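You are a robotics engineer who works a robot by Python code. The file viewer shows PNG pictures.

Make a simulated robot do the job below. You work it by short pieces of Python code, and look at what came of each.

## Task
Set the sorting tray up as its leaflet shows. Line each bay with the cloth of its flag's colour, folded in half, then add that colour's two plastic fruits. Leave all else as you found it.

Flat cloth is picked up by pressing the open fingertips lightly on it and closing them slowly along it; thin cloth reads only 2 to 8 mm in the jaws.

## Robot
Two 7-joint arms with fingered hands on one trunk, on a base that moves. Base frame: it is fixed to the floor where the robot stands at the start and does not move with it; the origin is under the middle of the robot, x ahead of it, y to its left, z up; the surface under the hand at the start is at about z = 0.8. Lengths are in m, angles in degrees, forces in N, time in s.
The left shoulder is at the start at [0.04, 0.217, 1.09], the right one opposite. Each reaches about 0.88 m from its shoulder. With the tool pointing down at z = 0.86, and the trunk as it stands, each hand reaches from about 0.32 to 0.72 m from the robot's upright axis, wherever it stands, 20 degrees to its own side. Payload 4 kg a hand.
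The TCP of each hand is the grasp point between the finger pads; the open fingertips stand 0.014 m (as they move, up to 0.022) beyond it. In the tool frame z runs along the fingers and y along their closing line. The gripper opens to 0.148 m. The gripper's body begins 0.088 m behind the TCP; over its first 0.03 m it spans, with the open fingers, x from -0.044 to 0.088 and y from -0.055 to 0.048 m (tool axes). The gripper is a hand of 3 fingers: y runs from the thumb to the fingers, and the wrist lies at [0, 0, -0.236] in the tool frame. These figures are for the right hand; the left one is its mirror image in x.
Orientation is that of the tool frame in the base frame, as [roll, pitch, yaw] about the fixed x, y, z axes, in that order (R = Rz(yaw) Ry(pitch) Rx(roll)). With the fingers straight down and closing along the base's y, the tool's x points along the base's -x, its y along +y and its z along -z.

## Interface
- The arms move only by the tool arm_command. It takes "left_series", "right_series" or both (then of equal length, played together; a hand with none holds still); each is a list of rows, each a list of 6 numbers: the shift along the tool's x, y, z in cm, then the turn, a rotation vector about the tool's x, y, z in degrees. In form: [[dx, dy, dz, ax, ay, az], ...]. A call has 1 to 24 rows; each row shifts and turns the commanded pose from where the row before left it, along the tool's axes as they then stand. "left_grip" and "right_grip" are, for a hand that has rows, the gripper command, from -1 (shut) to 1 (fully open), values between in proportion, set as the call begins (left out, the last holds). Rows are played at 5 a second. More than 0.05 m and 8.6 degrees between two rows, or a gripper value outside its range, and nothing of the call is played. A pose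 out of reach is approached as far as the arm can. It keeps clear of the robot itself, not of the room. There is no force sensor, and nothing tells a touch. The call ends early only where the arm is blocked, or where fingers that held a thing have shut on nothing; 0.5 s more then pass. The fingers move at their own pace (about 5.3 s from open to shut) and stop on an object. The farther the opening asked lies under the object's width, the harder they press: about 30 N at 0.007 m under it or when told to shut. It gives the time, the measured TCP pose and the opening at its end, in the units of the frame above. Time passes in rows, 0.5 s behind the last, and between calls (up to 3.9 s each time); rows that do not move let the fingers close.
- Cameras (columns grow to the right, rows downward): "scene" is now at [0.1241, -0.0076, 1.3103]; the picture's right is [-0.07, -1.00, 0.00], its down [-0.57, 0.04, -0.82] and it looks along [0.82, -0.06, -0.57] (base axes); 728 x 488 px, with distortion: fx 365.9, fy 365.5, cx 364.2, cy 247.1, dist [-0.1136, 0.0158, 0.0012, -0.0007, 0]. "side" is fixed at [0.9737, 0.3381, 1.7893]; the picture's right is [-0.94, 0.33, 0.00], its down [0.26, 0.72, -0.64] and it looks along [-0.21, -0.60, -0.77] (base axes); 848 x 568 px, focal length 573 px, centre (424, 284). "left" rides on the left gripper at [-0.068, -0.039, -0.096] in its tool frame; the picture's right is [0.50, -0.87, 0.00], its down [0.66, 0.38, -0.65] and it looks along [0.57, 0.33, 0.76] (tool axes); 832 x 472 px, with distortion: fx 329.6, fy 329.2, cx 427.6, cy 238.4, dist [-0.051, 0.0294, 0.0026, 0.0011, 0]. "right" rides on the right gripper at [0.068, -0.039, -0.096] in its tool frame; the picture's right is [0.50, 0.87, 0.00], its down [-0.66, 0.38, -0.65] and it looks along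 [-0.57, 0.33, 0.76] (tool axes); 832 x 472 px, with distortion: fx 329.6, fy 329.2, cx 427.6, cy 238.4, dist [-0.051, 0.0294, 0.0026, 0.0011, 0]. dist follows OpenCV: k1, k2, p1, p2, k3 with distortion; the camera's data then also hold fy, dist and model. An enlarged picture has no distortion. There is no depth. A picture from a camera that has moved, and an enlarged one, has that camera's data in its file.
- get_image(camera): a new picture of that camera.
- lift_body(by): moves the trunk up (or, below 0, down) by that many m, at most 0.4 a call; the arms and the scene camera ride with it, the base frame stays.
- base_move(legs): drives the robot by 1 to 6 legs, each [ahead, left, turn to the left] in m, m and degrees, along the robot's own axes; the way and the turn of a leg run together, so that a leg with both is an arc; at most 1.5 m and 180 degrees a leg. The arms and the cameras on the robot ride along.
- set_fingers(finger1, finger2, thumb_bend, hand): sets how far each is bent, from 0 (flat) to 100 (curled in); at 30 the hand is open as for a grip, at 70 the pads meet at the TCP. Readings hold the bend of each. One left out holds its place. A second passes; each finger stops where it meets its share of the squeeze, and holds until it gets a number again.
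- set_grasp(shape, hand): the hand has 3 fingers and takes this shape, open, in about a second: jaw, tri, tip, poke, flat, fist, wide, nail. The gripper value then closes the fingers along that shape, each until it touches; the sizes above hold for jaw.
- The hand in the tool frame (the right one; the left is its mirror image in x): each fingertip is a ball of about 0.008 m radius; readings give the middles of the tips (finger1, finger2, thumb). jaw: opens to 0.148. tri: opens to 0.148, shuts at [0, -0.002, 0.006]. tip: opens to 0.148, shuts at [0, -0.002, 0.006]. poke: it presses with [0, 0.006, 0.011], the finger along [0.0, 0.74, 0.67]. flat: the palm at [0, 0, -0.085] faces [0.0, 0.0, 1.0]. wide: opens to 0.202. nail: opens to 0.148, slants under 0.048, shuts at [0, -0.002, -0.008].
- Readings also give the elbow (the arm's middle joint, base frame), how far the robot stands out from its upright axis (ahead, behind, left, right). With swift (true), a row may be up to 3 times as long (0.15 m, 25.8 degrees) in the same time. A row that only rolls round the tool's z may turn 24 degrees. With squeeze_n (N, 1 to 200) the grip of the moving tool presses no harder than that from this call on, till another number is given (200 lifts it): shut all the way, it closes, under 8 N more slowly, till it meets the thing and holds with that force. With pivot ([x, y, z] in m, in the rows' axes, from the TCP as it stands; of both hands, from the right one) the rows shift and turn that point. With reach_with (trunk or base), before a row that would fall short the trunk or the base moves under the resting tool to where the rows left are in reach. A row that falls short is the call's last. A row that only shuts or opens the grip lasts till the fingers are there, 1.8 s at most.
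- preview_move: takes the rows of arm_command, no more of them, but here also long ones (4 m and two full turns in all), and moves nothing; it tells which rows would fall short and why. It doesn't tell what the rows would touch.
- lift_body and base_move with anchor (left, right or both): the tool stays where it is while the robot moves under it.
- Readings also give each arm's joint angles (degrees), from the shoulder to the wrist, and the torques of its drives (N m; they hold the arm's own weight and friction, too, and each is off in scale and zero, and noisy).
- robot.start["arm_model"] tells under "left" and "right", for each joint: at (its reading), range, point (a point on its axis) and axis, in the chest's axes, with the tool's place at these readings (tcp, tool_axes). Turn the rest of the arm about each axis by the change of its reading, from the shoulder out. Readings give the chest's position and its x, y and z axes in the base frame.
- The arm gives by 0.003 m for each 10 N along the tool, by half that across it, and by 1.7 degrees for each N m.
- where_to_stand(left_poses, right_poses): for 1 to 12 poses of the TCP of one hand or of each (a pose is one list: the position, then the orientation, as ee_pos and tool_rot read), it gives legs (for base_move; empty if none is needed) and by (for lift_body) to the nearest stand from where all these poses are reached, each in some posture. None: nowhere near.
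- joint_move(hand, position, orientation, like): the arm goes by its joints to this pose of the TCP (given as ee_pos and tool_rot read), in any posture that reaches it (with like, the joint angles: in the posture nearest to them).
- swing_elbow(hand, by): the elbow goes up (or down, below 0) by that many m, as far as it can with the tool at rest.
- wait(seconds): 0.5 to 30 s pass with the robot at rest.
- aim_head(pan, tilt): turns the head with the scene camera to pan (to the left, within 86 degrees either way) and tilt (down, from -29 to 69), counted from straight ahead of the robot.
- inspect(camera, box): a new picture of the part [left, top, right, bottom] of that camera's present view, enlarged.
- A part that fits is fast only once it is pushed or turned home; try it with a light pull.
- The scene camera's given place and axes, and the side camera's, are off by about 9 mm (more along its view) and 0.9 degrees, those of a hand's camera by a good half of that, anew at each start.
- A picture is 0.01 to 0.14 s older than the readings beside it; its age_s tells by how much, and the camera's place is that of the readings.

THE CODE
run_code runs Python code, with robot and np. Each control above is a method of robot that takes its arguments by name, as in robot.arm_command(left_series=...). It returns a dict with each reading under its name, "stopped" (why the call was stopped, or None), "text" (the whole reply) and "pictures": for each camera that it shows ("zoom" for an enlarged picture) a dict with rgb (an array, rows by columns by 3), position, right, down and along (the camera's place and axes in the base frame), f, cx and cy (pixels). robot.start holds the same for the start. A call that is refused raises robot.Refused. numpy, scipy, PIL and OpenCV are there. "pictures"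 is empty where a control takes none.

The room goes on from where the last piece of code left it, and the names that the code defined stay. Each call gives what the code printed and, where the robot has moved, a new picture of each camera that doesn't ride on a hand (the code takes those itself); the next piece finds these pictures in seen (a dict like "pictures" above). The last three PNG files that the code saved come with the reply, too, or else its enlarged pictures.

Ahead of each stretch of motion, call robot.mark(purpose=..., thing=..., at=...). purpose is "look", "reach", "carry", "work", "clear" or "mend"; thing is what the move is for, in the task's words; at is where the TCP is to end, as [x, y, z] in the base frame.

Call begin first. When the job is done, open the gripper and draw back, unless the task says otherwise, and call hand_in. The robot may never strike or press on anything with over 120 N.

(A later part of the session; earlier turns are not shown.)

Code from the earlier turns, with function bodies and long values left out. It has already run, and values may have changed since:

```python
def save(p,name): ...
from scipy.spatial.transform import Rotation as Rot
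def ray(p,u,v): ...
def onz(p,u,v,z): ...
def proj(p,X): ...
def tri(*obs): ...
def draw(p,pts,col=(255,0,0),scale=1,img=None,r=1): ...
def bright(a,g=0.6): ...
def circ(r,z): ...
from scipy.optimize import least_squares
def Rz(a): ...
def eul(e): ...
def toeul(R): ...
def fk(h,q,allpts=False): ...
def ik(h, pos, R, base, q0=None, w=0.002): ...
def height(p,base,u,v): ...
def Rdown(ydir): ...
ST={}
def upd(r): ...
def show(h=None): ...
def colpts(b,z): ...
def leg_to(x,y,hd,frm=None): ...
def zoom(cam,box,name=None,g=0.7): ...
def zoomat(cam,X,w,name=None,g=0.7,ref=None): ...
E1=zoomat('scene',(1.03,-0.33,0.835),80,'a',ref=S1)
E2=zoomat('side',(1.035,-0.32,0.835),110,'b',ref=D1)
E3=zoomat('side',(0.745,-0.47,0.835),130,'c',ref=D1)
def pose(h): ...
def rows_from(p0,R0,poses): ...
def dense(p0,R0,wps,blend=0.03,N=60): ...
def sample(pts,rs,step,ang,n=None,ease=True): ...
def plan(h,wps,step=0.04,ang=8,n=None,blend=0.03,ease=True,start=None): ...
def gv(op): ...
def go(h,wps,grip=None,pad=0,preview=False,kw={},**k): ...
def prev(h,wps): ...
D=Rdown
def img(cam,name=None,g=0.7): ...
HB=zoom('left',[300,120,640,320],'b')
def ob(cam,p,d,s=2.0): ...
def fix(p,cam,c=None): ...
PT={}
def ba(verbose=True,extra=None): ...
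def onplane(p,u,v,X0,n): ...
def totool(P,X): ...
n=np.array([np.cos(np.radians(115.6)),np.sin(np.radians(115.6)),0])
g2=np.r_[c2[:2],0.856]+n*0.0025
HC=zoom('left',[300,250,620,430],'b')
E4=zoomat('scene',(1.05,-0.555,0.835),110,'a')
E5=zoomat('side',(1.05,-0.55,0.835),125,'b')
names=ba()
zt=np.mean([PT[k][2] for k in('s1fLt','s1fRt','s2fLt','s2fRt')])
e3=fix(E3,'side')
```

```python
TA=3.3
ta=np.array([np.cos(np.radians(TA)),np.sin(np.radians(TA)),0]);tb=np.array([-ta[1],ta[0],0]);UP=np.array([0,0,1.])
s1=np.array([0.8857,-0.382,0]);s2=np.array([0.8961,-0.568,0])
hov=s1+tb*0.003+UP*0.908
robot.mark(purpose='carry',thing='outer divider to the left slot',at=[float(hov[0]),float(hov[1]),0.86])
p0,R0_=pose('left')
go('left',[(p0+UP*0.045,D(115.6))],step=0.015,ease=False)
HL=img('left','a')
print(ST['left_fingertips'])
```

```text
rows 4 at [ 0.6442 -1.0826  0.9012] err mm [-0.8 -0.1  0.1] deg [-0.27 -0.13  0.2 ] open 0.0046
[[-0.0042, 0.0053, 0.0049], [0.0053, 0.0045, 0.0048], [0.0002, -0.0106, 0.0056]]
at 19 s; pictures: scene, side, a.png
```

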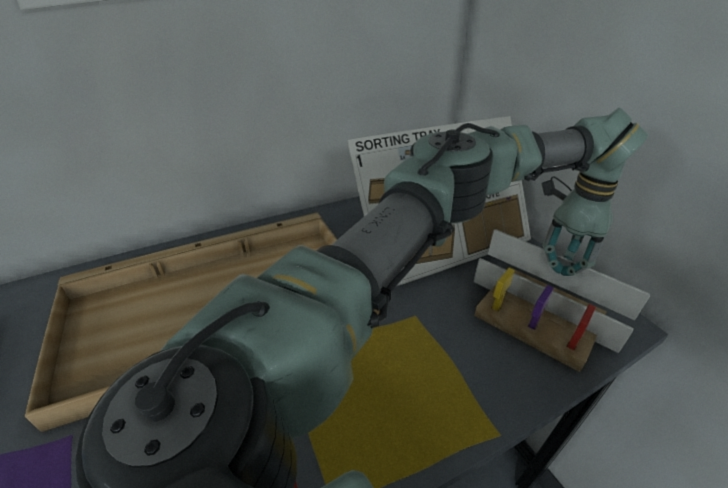

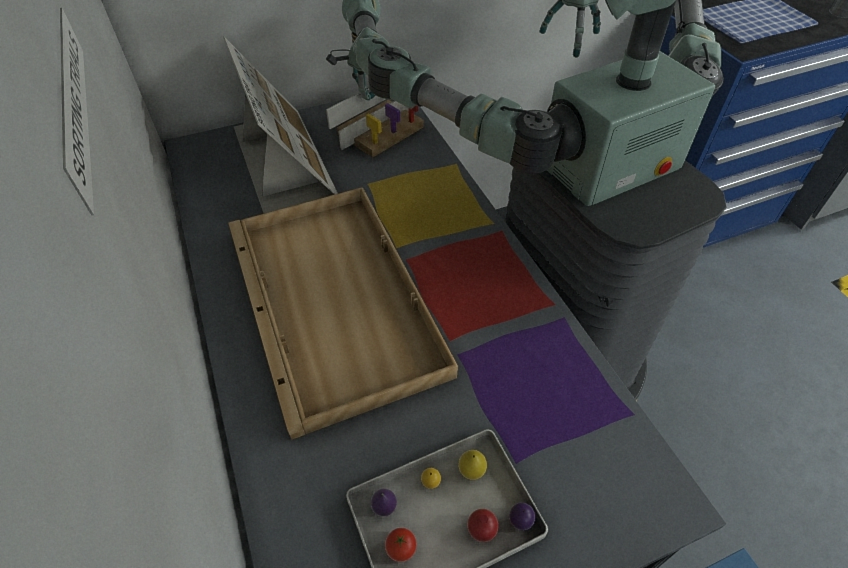

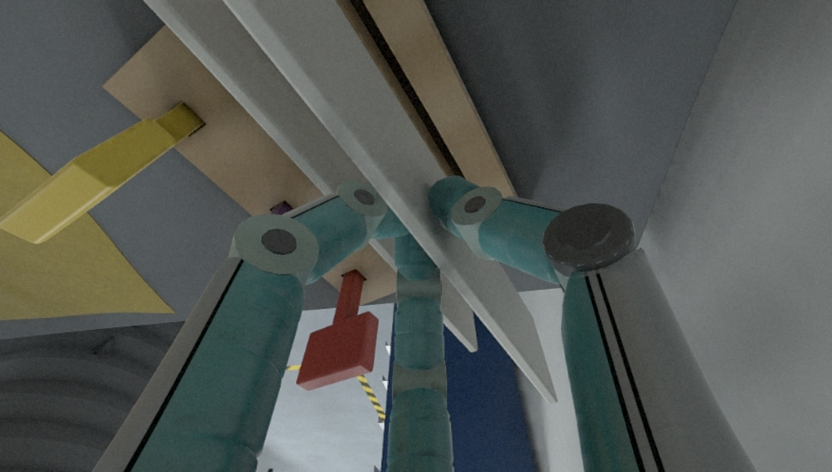

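```python
P4=pose('left')
F1=zoom('scene',[480,222,660,330],'a')
p0=P4[0]
wps=[(p0+UP*0.075,D(115.6)),((0.645,-0.80,0.98),D(106)),((0.80,-0.47,0.96),D(96)),(hov+UP*0.03,D(90+TA)),(hov,D(90+TA))]
go('left',wps,step=0.042,blend=0.04,preview=True)
go('left',wps,step=0.042,blend=0.04)
show('left')
H5=img('left','b');P5=pose('left')
```

```text
22 every row is in reach
left fingertips at the last pose, as now bent (base frame): [[0.894, -0.375, 0.905], [0.884, -0.375, 0.905], [0.89, -0.391, 0.905]]
rows 22 at [ 0.8887 -0.38    0.9094] err mm [ 3.1727 -0.995   1.4   ] deg [ 0.5   0.03 -0.3 ] open 0.0046
t 25.2
robot x, y, heading [0.2286, -0.4969, -80.7]
chest position [0.2297, -0.4939, 1.0892]
left_ee_pos [0.8887, -0.38, 0.9094]
left_tool_rot [179.5, 0.0, -177.0]
left_opening 0.0046
left_joint angles [85.3, 138.1, -80.1, 101.8, -125.5, 118.4, -82.1]
left_elbow [0.67, -0.206, 1.116]
at 25 s; pictures: scene, side, a.png, b.png
```

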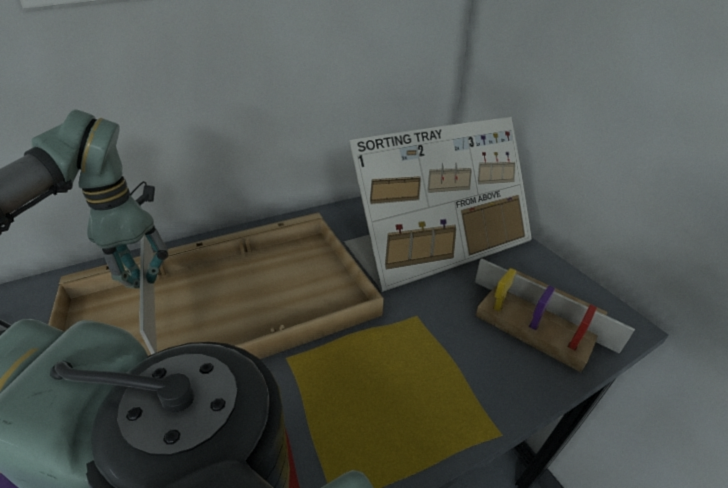

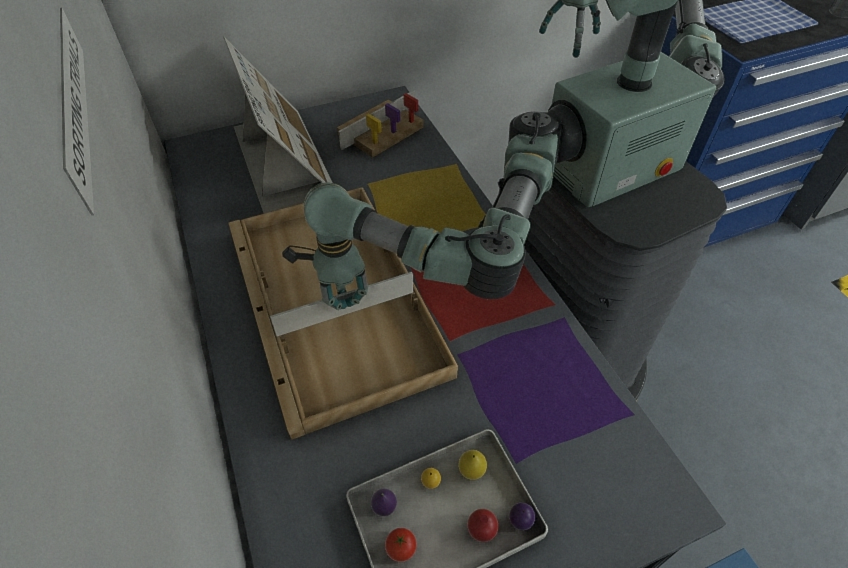

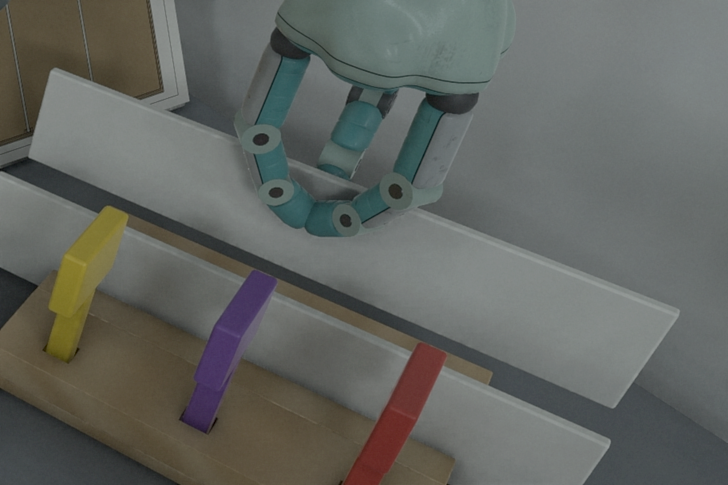

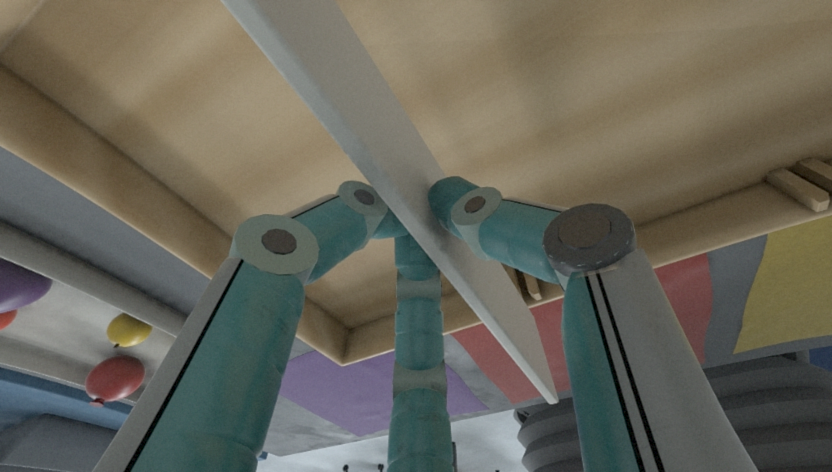

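```python
G1=zoomat('side',(1.02,-0.375,0.87),90,'a')
G2=zoomat('side',(0.75,-0.39,0.87),90,'b')
G3=zoom('left',[470,250,610,410],'c')
```

```text
at 25 s; pictures: a.png, b.png, c.png
```

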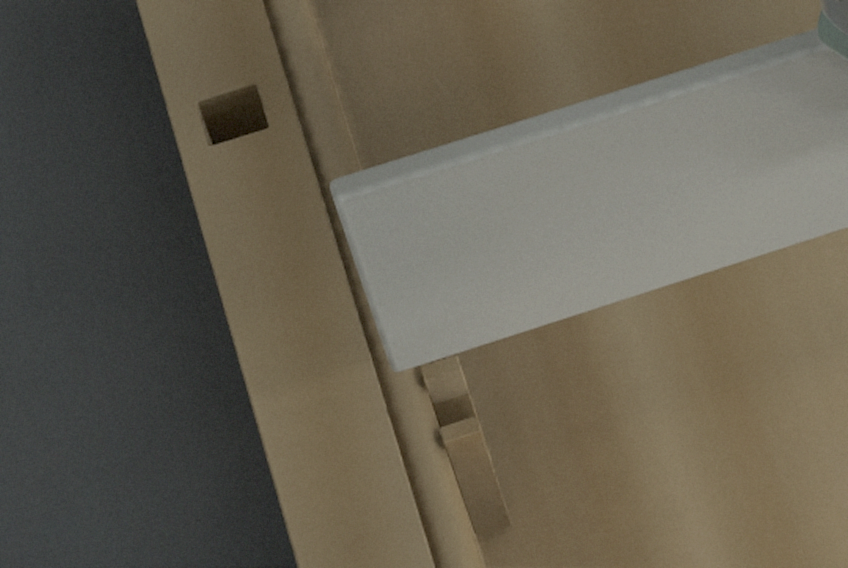

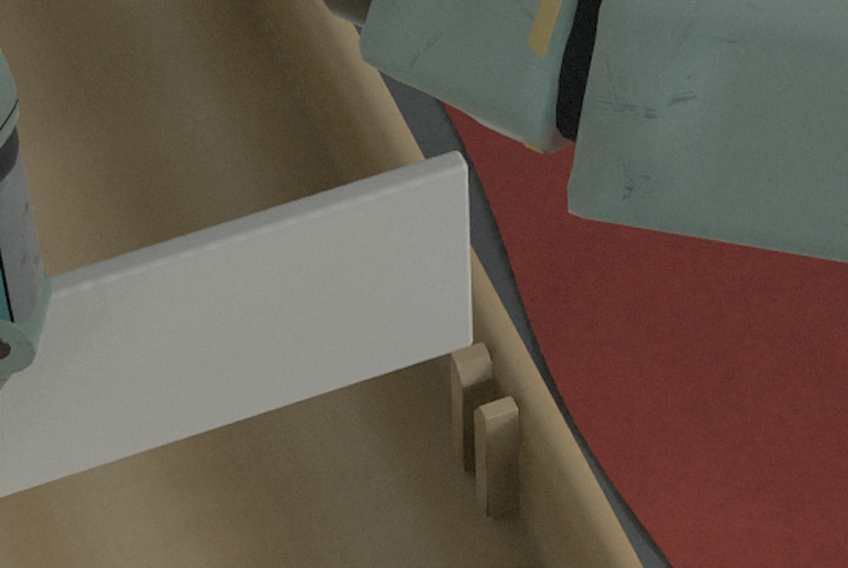

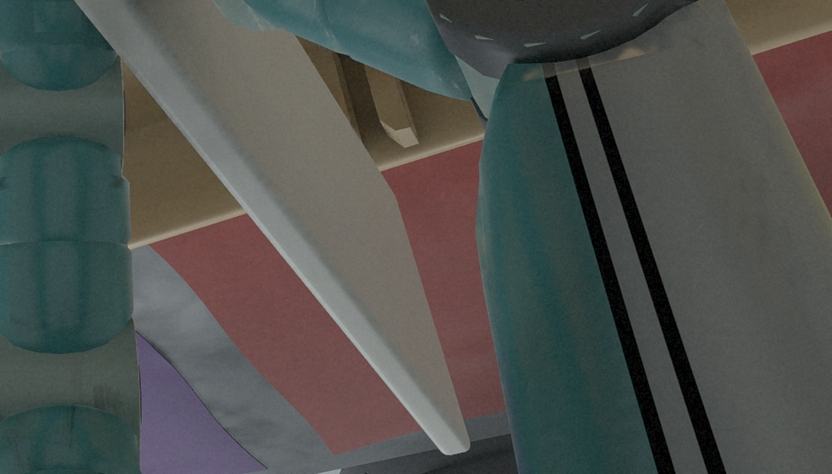

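```python
G4=zoom('scene',[95,225,215,365],'a')
G5=zoom('left',[720,130,832,230],'b')
G6=zoom('scene',[120,235,190,290],'c')
```

```text
at 25 s; pictures: a.png, b.png, c.png
```

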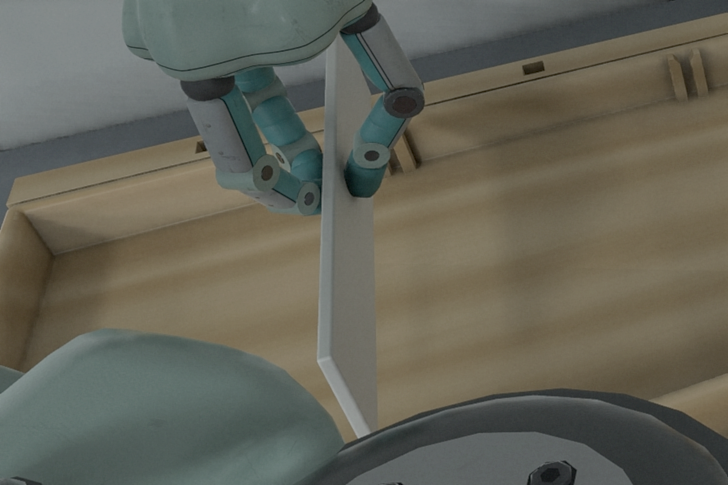

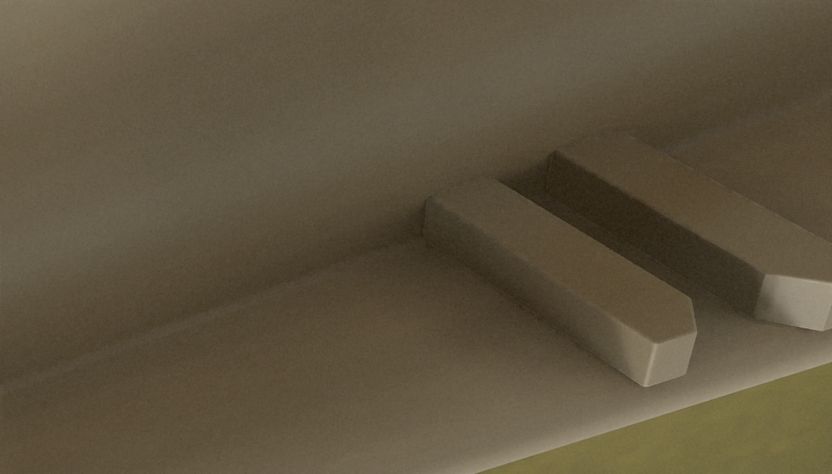

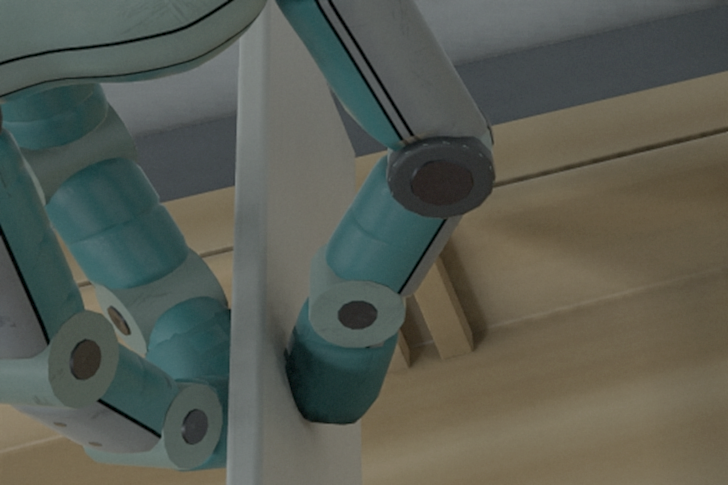

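```python
ob('left',G5,{'s2nLi':(656,343),'s2nLw':(644,386)},4);ob('side',E3,{'s2nLi':(325,102),'s2nLw':(346,96),'s1nRi':(502,438),'s1nRw':(524,432)})
ob('left',G3,{'s1nRi':(411,127),'s1nRw':(419,145),'A_nt':(457,452)},3)
ob('side',G2,{'A_nt':(464,157)});ob('scene',G4,{'A_nt':(324,362),'h2':(533,68)});ob('side',E5,{'h2':(460,491)});ob('scene',E4,{'h2':(91,269)})
names=ba()
for n_ in ('s2nLi','s2nLw','s1nRi','s1nRw','A_nt','s1fLt','s1fRt','s2fLt','s2fRt'): print(n_,PT[n_])
def fitbox(obs,P,L=0.287,H=0.061,T=0.005):
    # box frame = tool-like: x to near end, y left, z down
    def f(x):
        R=P[1]@Rot.from_rotvec(x[3:6]).as_matrix();c=P[0]+P[1]@x[:3];res=[]
        for cam,p,(sx,sy,sz),uv in obs:
            X=c+R@np.array([sx*x[6]/2,sy*T/2,sz*x[7]/2]);res.append((proj(fix(p,cam),X)[0]-uv)/2)
        return np.concatenate(res+[[(x[6]-L)/0.001,(x[7]-H)/0.001,(x[1]+0.003+x[3]*(-0.012)*-1)/0.002,x[3]/0.05]])
    s=least_squares(f,[0,-0.003,0.018,0,0,0,L,H],x_scale=0.01);x=s.x
    print('in hand',x[:3]*1000,np.degrees(x[3:6]),x[6:],'res',(f(x)*2).round(1))
    R=P[1]@Rot.from_rotvec(x[3:6]).as_matrix();c=P[0]+P[1]@x[:3]
    return c+R@[x[6]/2,0,x[7]/2],c+R@[-x[6]/2,0,x[7]/2],x
nb,fb,xh=fitbox([('left',G3,(1,0,-1),(457,452)),('side',G2,(1,0,-1),(464,157)),('scene',G4,(1,0,-1),(324,362)),('left',G3,(1,-1,1),(397,196)),('side',G2,(1,1,1),(472,345)),('side',G1,(-1,0,-1),(333,186)),('side',G1,(-1,1,1),(397,373)),('scene',G6,(-1,-1,1),(355,158))],P5)
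print(nb,fb)
```

```text
scene [-0.1729  1.3105  4.177 ] [ 0.1909 -0.0659 -0.2122]
side [-1.2917 -3.7908  3.5266] [ 0.1819 -0.2022 -0.0607]
left [1.6556 1.8468 6.0291] [-0.0839  0.3521  0.0125]
right [-0.9656  2.3456 -4.7102] [-0.1515 -0.152  -0.053 ]
rms 0.32646993472000224
s2nLi [ 0.7576 -0.5652  0.8471]
s2nLw [ 0.7497 -0.5659  0.8468]
s1nRi [ 0.7467 -0.4021  0.8453]
s1nRw [ 0.7391 -0.402   0.8456]
A_nt [ 0.7458 -0.3915  0.9222]
s1fLt [ 1.0206 -0.3634  0.8463]
s1fRt [ 1.022  -0.3845  0.8465]
s2fLt [ 1.0309 -0.5491  0.8463]
s2fRt [ 1.0327 -0.571   0.8452]
in hand [-0.7947 -2.2822 15.5831] [-0.0702 -0.4938 -0.6887] [0.2877 0.0597] res [ 1.6  1.6  0.5 -0.3  0.9 -1.8 -3.4 -2.4  0.4 -0.2  2.6  2.1 -1.  -0.7  1.2 -1.4  1.5 -2.6  0.7 -0. ]
[ 0.7463 -0.391   0.8627] [ 1.0334 -0.3725  0.8652]
at 25 s; pictures: none, as the robot has not moved
```

```python
def rotw(v): return Rot.from_rotvec(np.radians(v)).as_matrix()
p0,R0_=pose('left')
Rn=rotw([0,0.5,0])@rotw([-0.3,0,-0.05])@R0_
t1=p0+np.array([-0.0054,-0.0006,-0.012]);t2=t1+UP*-0.012
go('left',[(t1,Rn),(t2,Rn)],step=0.008,blend=0,ease=False)
G1=zoomat('side',(1.02,-0.375,0.86),90,'a')
G2=zoomat('side',(0.75,-0.39,0.86),90,'b')
G3=zoom('left',[470,250,610,410],'c')
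print(ST['left_joint torques'],ST['left_fingertips'])
```

```text
rows 4 at [ 0.8838 -0.3809  0.8863] err mm [ 0.5 -0.3  0.9] deg [-0.21 -0.33  0.15] open 0.0048
[-8.14, 1.12, 6.8, -0.51, -0.16, -0.2, -0.02] [[-0.0042, 0.0053, 0.0049], [0.0053, 0.0045, 0.0048], [0.0002, -0.0106, 0.0056]]
at 26 s; pictures: scene, side, a.png, b.png, c.png
```

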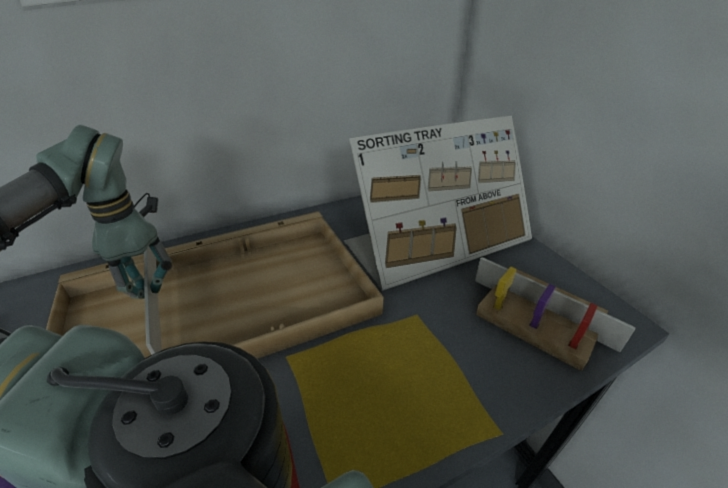

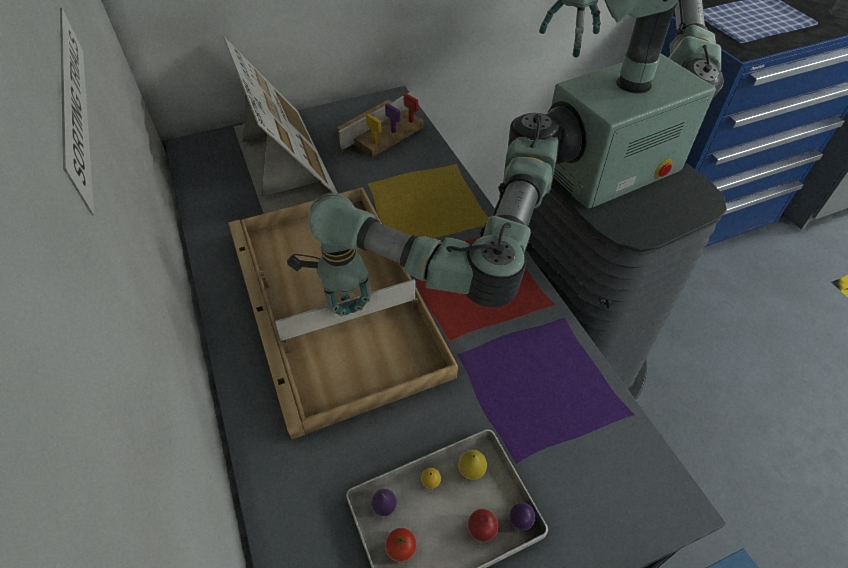

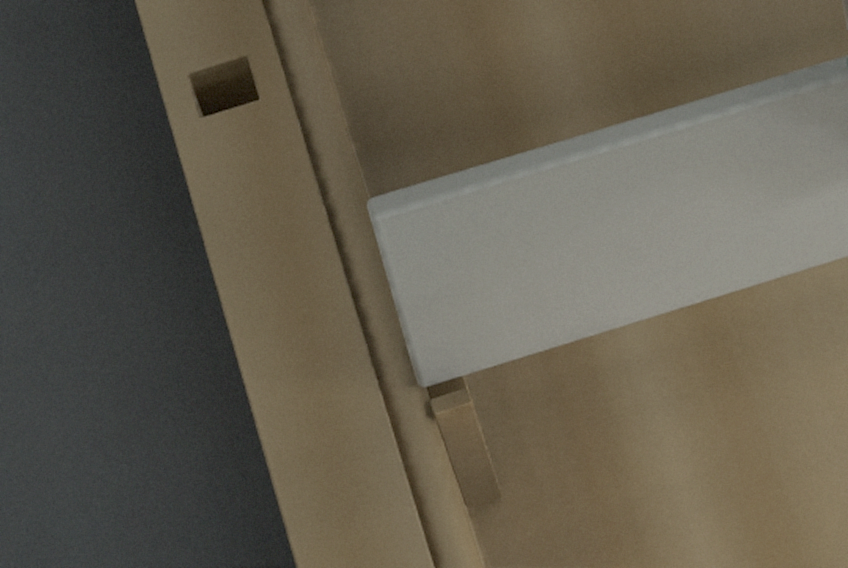

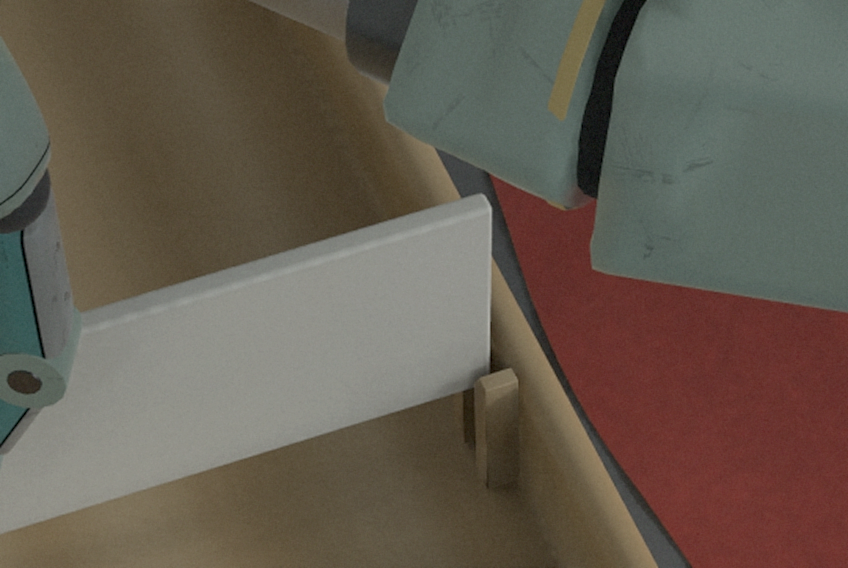

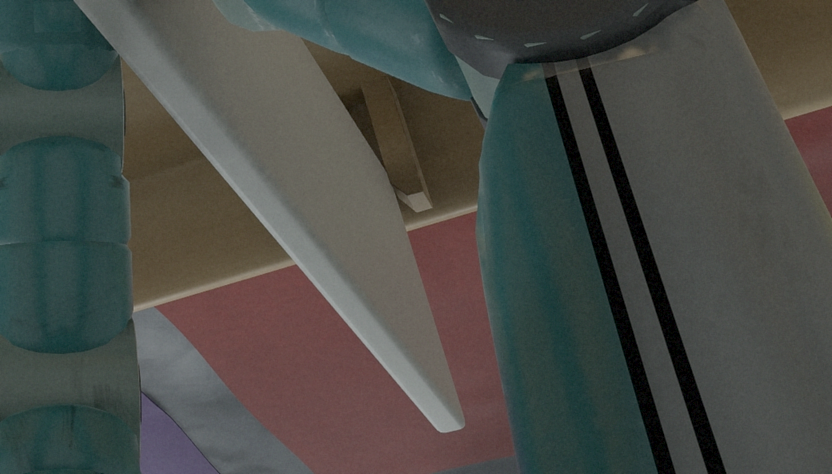

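```python
P6=pose('left')
G4=zoom('scene',[95,225,215,365],'a')
G6=zoom('scene',[125,238,195,290],'b')
nb,fb,xh=fitbox([('left',G3,(1,0,-1),(452,431)),('side',G2,(1,0,-1),(487,199)),('left',G3,(1,-1,1),(391,178)),('side',G1,(-1,0,-1),(369,204)),('side',G1,(-1,1,1),(422,388))],P6,L=0.2877,H=0.06)
print(nb,fb);show('left');print(ST['chest axes'])
G1b=zoomat('side',(1.025,-0.375,0.845),40,'c')
```

```text
in hand [-1.2798 -3.4663 16.589 ] [-0.2074 -1.661  -0.1818] [0.2879 0.0598] res [ 2.   1.1  0.1  0.5 -2.2 -1.2  0.3  2.1 -0.1 -2.1  0.5 -0.3 -0.5 -0.1]
[ 0.7423 -0.3924  0.8361] [ 1.0297 -0.3759  0.8435]
t 26.5
robot x, y, heading [0.2286, -0.4969, -80.7]
chest position [0.2295, -0.4939, 1.0859]
left_ee_pos [0.8838, -0.3809, 0.8863]
left_tool_rot [-180.0, -0.2, -176.9]
left_opening 0.0048
left_joint angles [88.4, 138.6, -83.3, 103.2, -126.7, 117.1, -80.8]
left_elbow [0.667, -0.203, 1.097]
[[0.1614, -0.9869, -0.0017], [0.9869, 0.1614, -0.0012], [0.0015, -0.0014, 1.0]]
at 26 s; pictures: a.png, b.png, c.png
```

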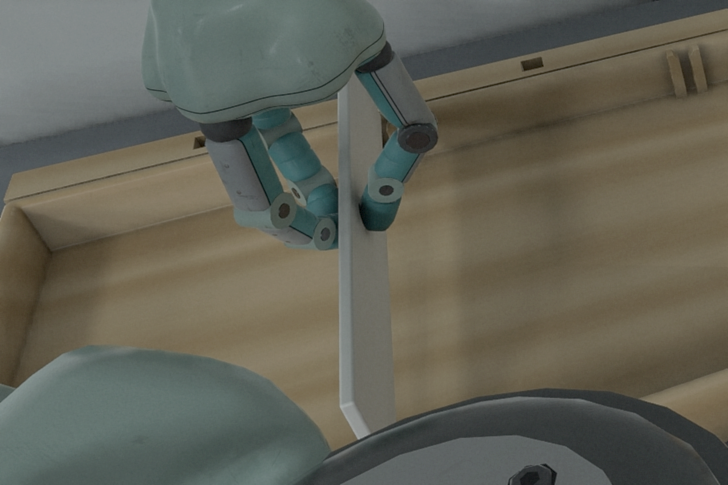

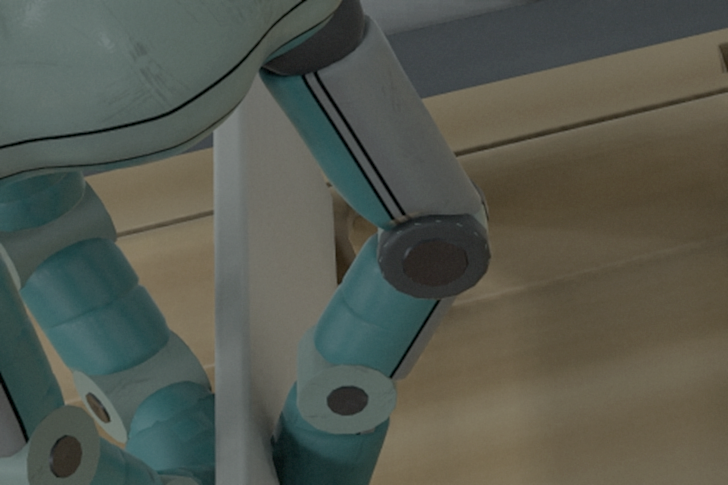

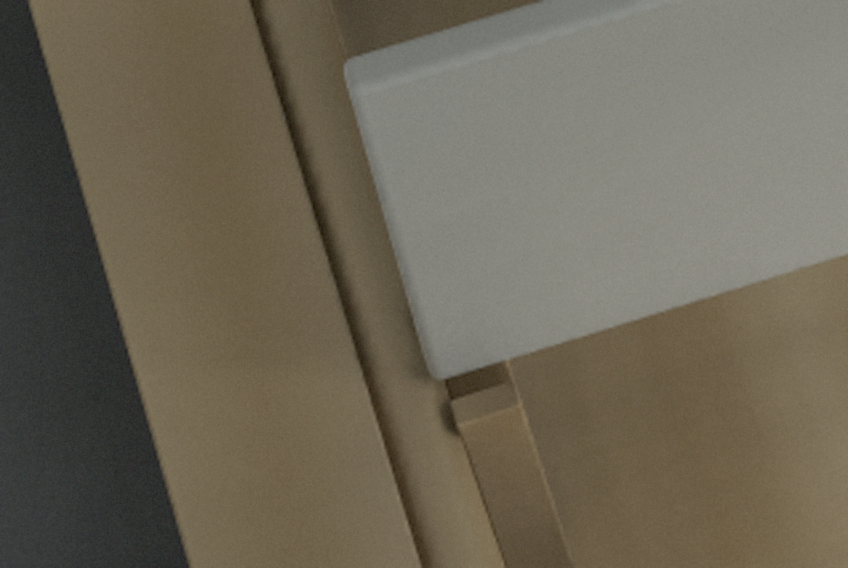

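```python
p0,R0_=pose('left')
t1=p0+np.array([-0.0022,0.0007,0.0]);t2=t1+UP*-0.014
go('left',[(t1,R0_),(t2,rotw([0,1.3,0])@R0_)],step=0.003,blend=0,ease=False)
P7=pose('left')
G1=zoomat('side',(1.02,-0.375,0.85),90,'a')
G2=zoomat('side',(0.75,-0.39,0.85),90,'b')
G3=zoom('left',[470,250,610,410],'c')
print(ST['left_joint torques'],ST['left_fingertips'])
```

```text
rows 6 at [ 0.8829 -0.3802  0.8724] err mm [1.3 0.  0.1] deg [-0.09  0.3  -0.1 ] open 0.005
[-8.28, 1.5, 5.72, 0.13, 0.7, 0.76, -0.02] [[-0.0042, 0.0053, 0.0049], [0.0049, 0.0049, 0.0035], [0.0002, -0.0106, 0.0056]]
at 28 s; pictures: scene, side, a.png, b.png, c.png
```

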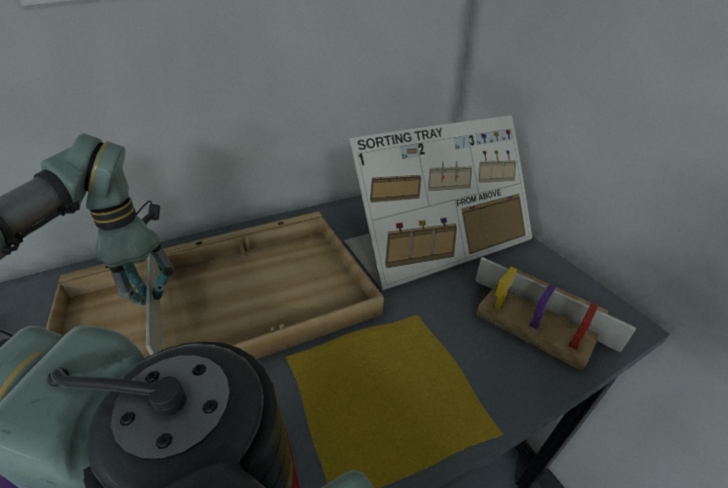

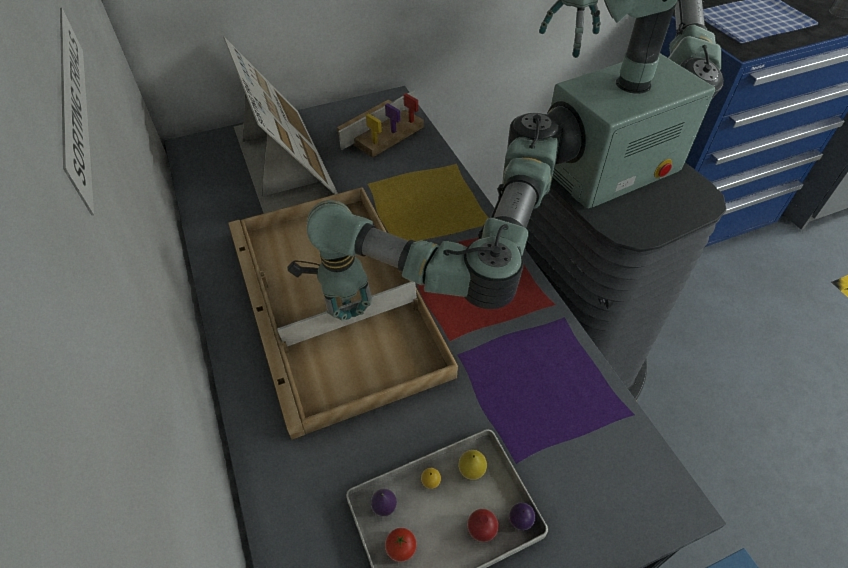

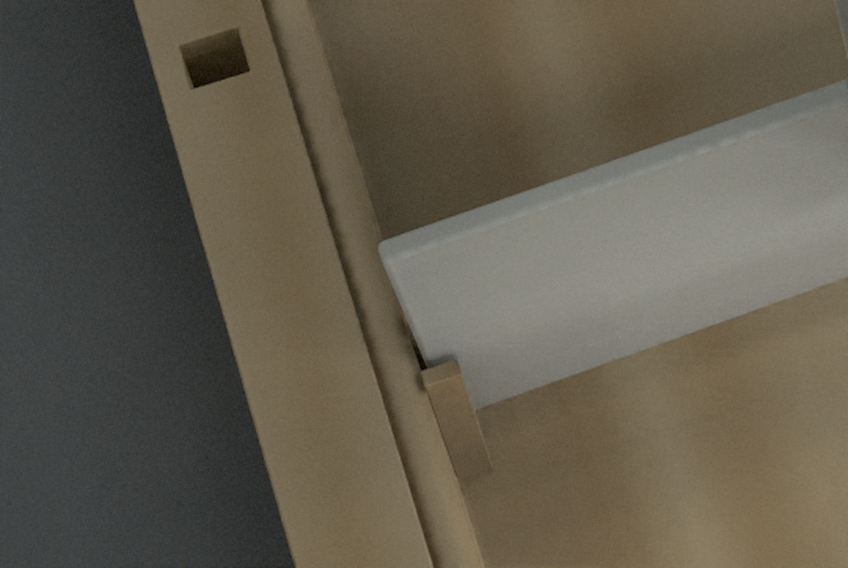

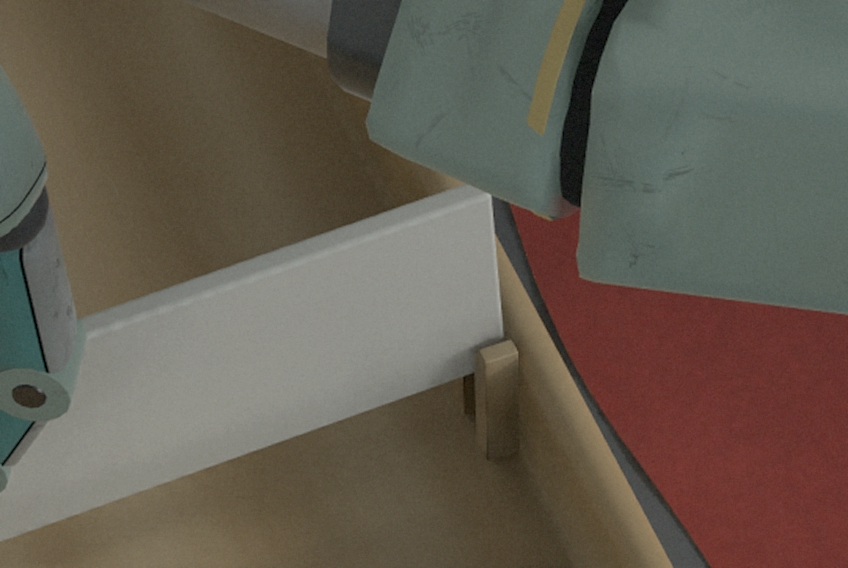

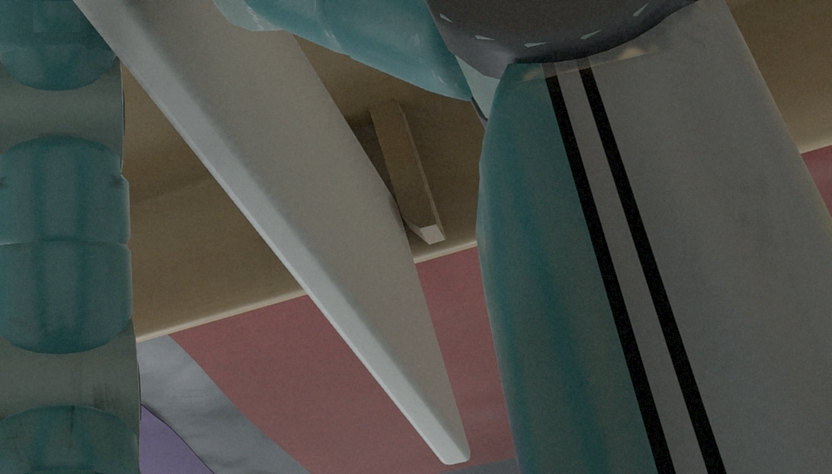

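```python
nb,fb,xh=fitbox([('left',G3,(1,0,-1),(457,463)),('side',G2,(1,0,-1),(490,188)),('side',G1,(-1,0,-1),(381,247)),('left',G3,(1,-1,1),(398,208))],P7,L=0.2877,H=0.06)
print(nb,fb,toeul(P7[1]))
print(onz(fix(G1,'side'),249,70,0.8467),PT['h1NL'])
```

```text
in hand [-0.6371 -4.3744 16.9078] [0.4629 1.109  0.3608] [0.2884 0.0588] res [ 0.4  1.2 -0.4  0.5  0.6 -0.  -0.5 -1.3  1.4 -2.4 -1.3  0.3]
[ 0.7379 -0.3915  0.8334] [ 1.0256 -0.3783  0.8188] [ 180.    -1.8 -177. ]
[ 1.0495 -0.4589  0.8467] [ 1.0384 -0.2727  0.8471]
at 28 s; pictures: none, as the robot has not moved
```

```python
robot.mark(purpose='work',thing='press the divider home in the left slot',at=[0.883,-0.38,0.853])
p0,R0_=pose('left')
Rn=rotw([0,-2.0,0])@R0_
t1=p0+np.array([0.0008,0.0003,-0.003]);t2=t1.copy();t2[2]=0.853
go('left',[(t1,Rn),(t2,Rn)],step=0.005,ang=1.2,blend=0,ease=False)
P8=pose('left')
G1=zoomat('side',(1.02,-0.375,0.84),90,'a')
G2=zoomat('side',(0.75,-0.39,0.84),90,'b')
G3=zoom('left',[470,250,610,410],'c')
print(ST['left_joint torques'],ST['left_fingertips'])
```

```text
rows 5 at [ 0.8819 -0.3802  0.8549] err mm [-1.8 -0.3  1.9] deg [-0.19 -0.01  0.  ] open 0.005
[-7.95, 0.73, 4.3, -0.04, 0.18, 0.28, -0.04] [[-0.0042, 0.0053, 0.0049], [0.0049, 0.0049, 0.0035], [0.0002, -0.0106, 0.0056]]
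at 29 s; pictures: scene, side, a.png, b.png, c.png
```

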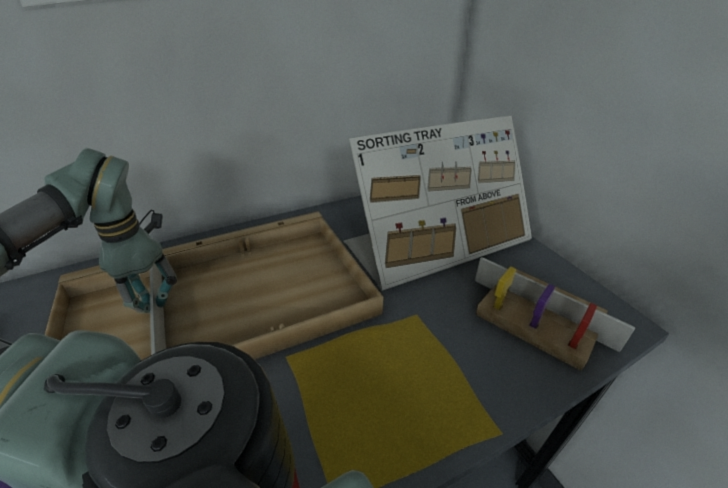

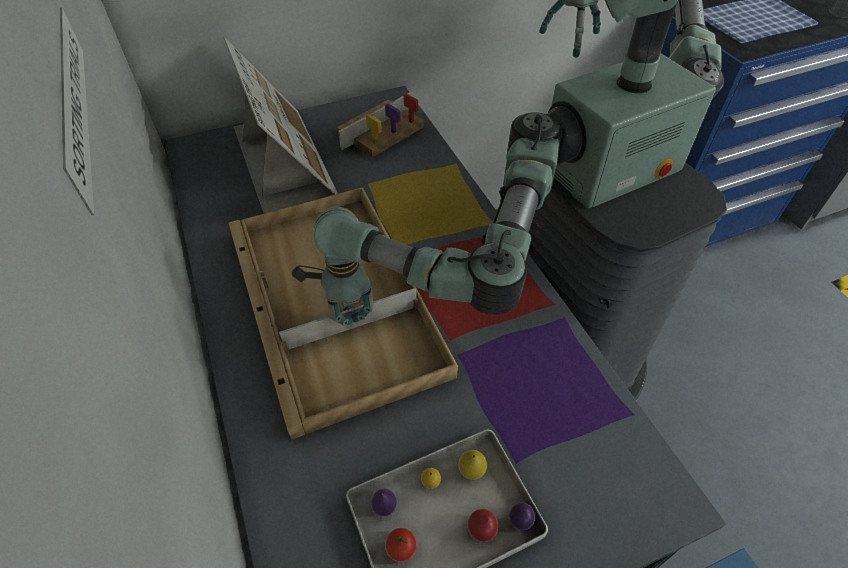

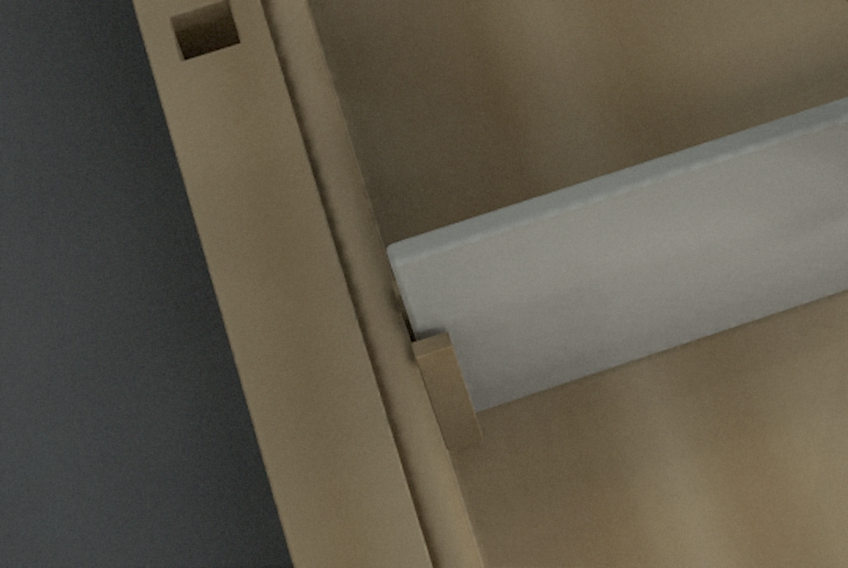

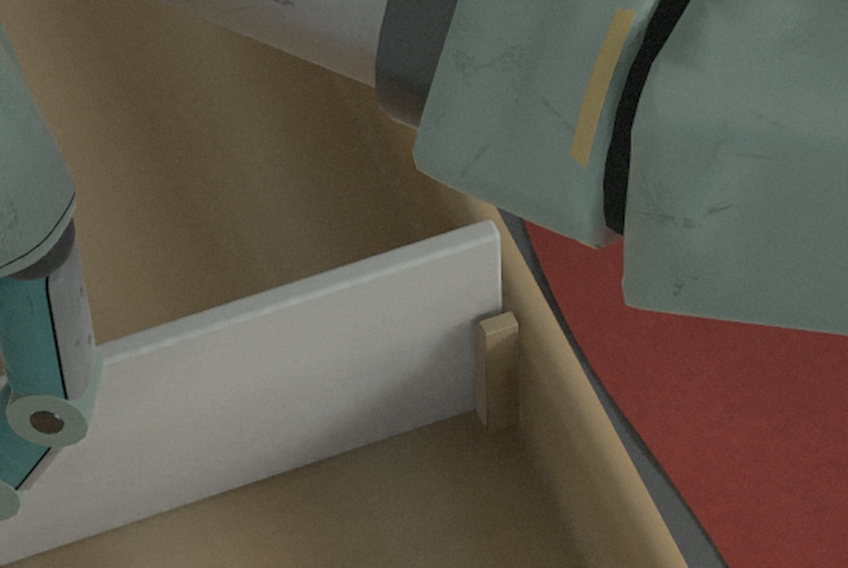

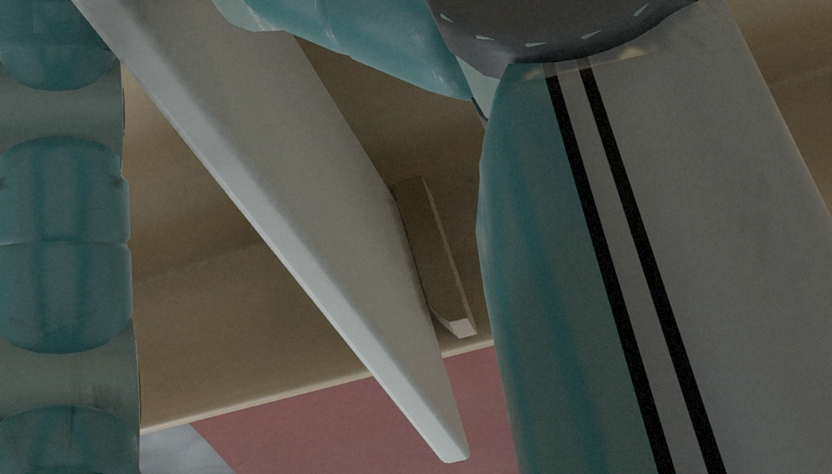

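```python
nb,fb,xh=fitbox([('left',G3,(1,0,-1),(457,461)),('side',G2,(1,0,-1),(496,225)),('side',G1,(-1,0,-1),(390,249)),('left',G3,(1,-1,1),(395,200))],P8,L=0.2877,H=0.06)
print(nb,fb)
def nudge(h,dw,n=1,pad=0,**kw):
    p0,R0=pose(h);d=R0.T@np.array(dw)*100/n
    r=upd(robot.arm_command(**{h+'_series':[[float(x) for x in d]+[0,0,0]]*n+[[0.]*6]*pad},**kw))
    print('moved mm',(pose(h)[0]-p0)*1000,'at',pose(h)[0],'tq',ST[h+'_joint torques'],'open',ST[h+'_opening'])
nudge('left',[0.0005,0,-0.004],n=2)
G1=zoomat('side',(1.02,-0.375,0.84),90,'a')
robot.mark(purpose='work',thing='light pull on the divider',at=[0.883,-0.38,0.858])
nudge('left',[0,0,0.0085],n=3)
G1p=zoomat('side',(1.02,-0.375,0.84),90,'b')
G2p=zoomat('side',(0.75,-0.39,0.84),90,'c')
```

```text
in hand [-1.1049 -3.4489 15.9636] [ 0.2176  0.3264 -0.0716] [0.2877 0.0597] res [ 0.4  0.4 -0.   0.5  0.   0.  -0.1 -0.3  0.1 -0.5 -0.4  0.2]
[ 0.7395 -0.3916  0.8094] [ 1.0269 -0.3762  0.8088]
moved mm [ 0.  -0.1 -0.4] at [ 0.8819 -0.3803  0.8545] tq [-7.82, -0.43, 2.68, -0.64, 0.07, 0.26, -0.07] open 0.0051
moved mm [0.8 0.2 2.2] at [ 0.8827 -0.3801  0.8567] tq [-9.22, 0.7, 7.29, -0.37, -0.15, 0.1, -0.07] open 0.0051
at 31 s; pictures: scene, side, a.png, b.png, c.png
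```

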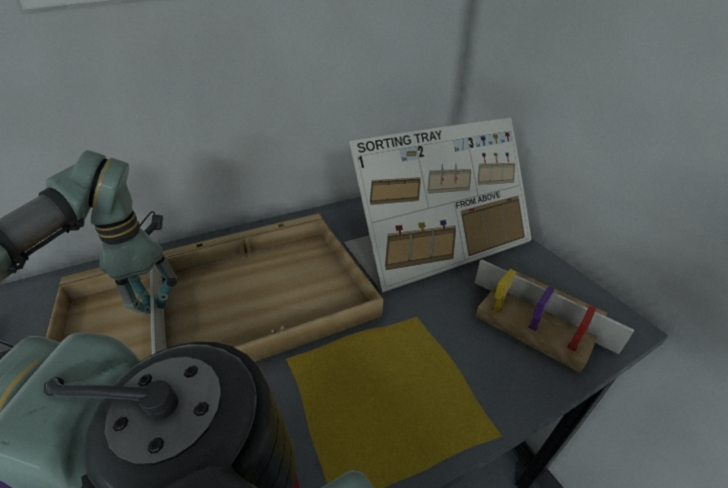

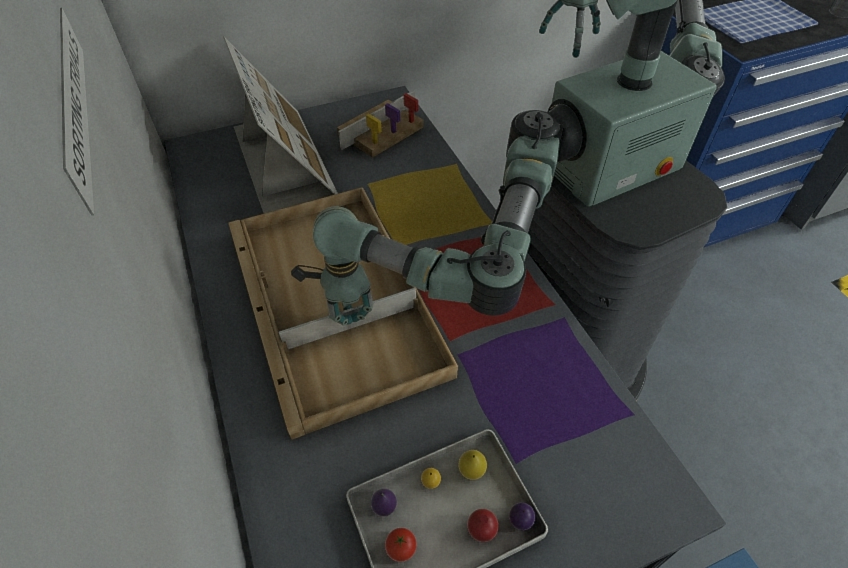

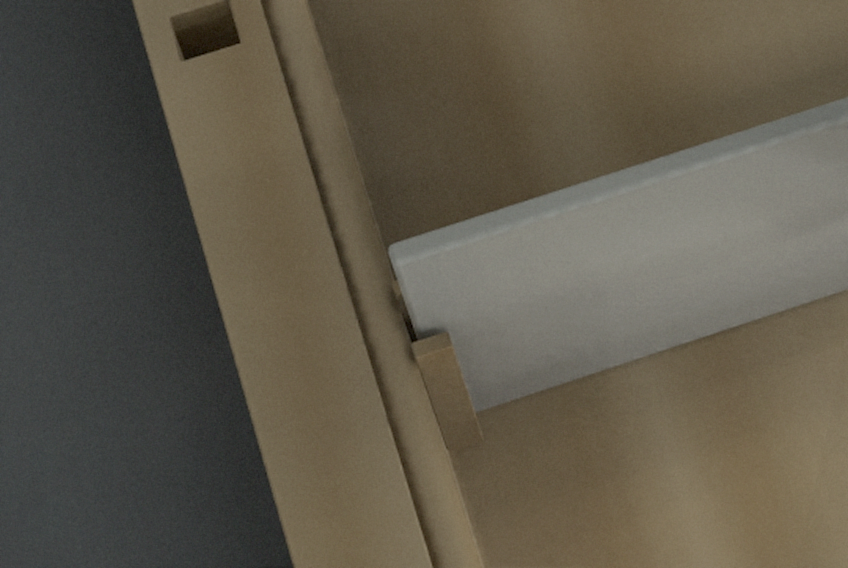

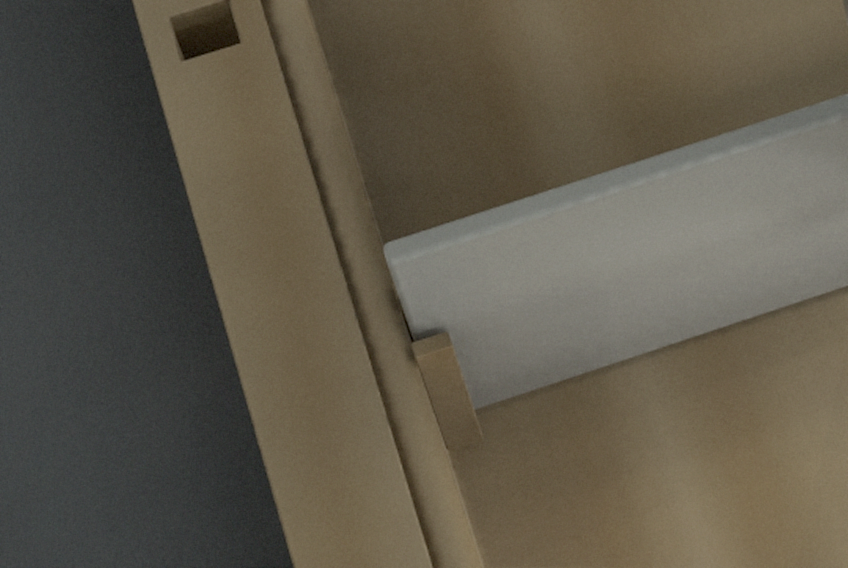

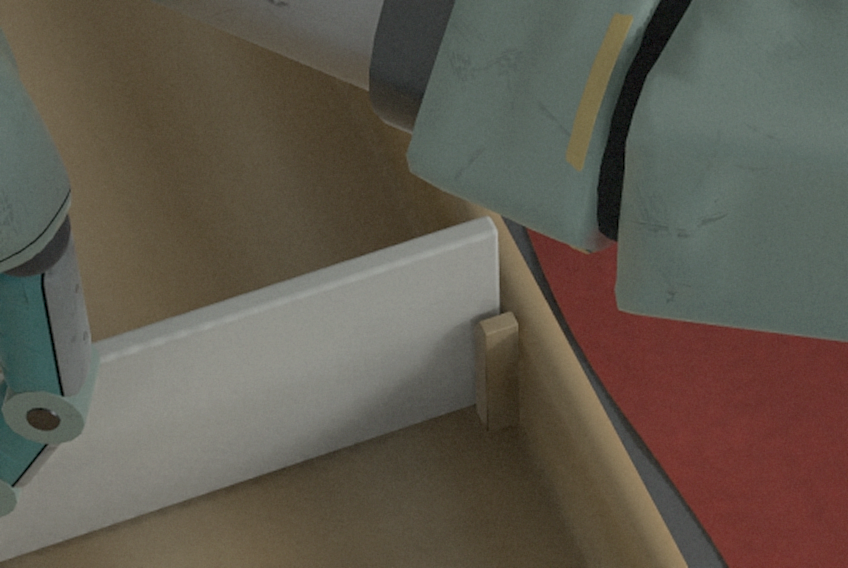

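```python
robot.mark(purpose='work',thing='press the divider home',at=[0.883,-0.38,0.854])
nudge('left',[0,0,-0.0125],n=3)
G1=zoomat('side',(1.02,-0.375,0.84),90,'a')
robot.mark(purpose='work',thing='light pull on the divider',at=[0.883,-0.38,0.857])
nudge('left',[0,0,0.0125],n=3)
G1p=zoomat('side',(1.02,-0.375,0.84),90,'b')
G2p=zoomat('side',(0.75,-0.39,0.84),90,'c')
```

```text
moved mm [-0.3 -0.2 -2.6] at [ 0.8824 -0.3803  0.8541] tq [-6.99, 0.46, 0.86, -0.17, 0.19, 0.04, -0.02] open 0.0053
moved mm [0.4 0.2 2.5] at [ 0.8828 -0.3801  0.8566] tq [-9.54, 0.27, 7.28, 0.14, -0.12, 0.09, -0.05] open 0.0051
at 33 s; pictures: scene, side, a.png, b.png, c.png
```

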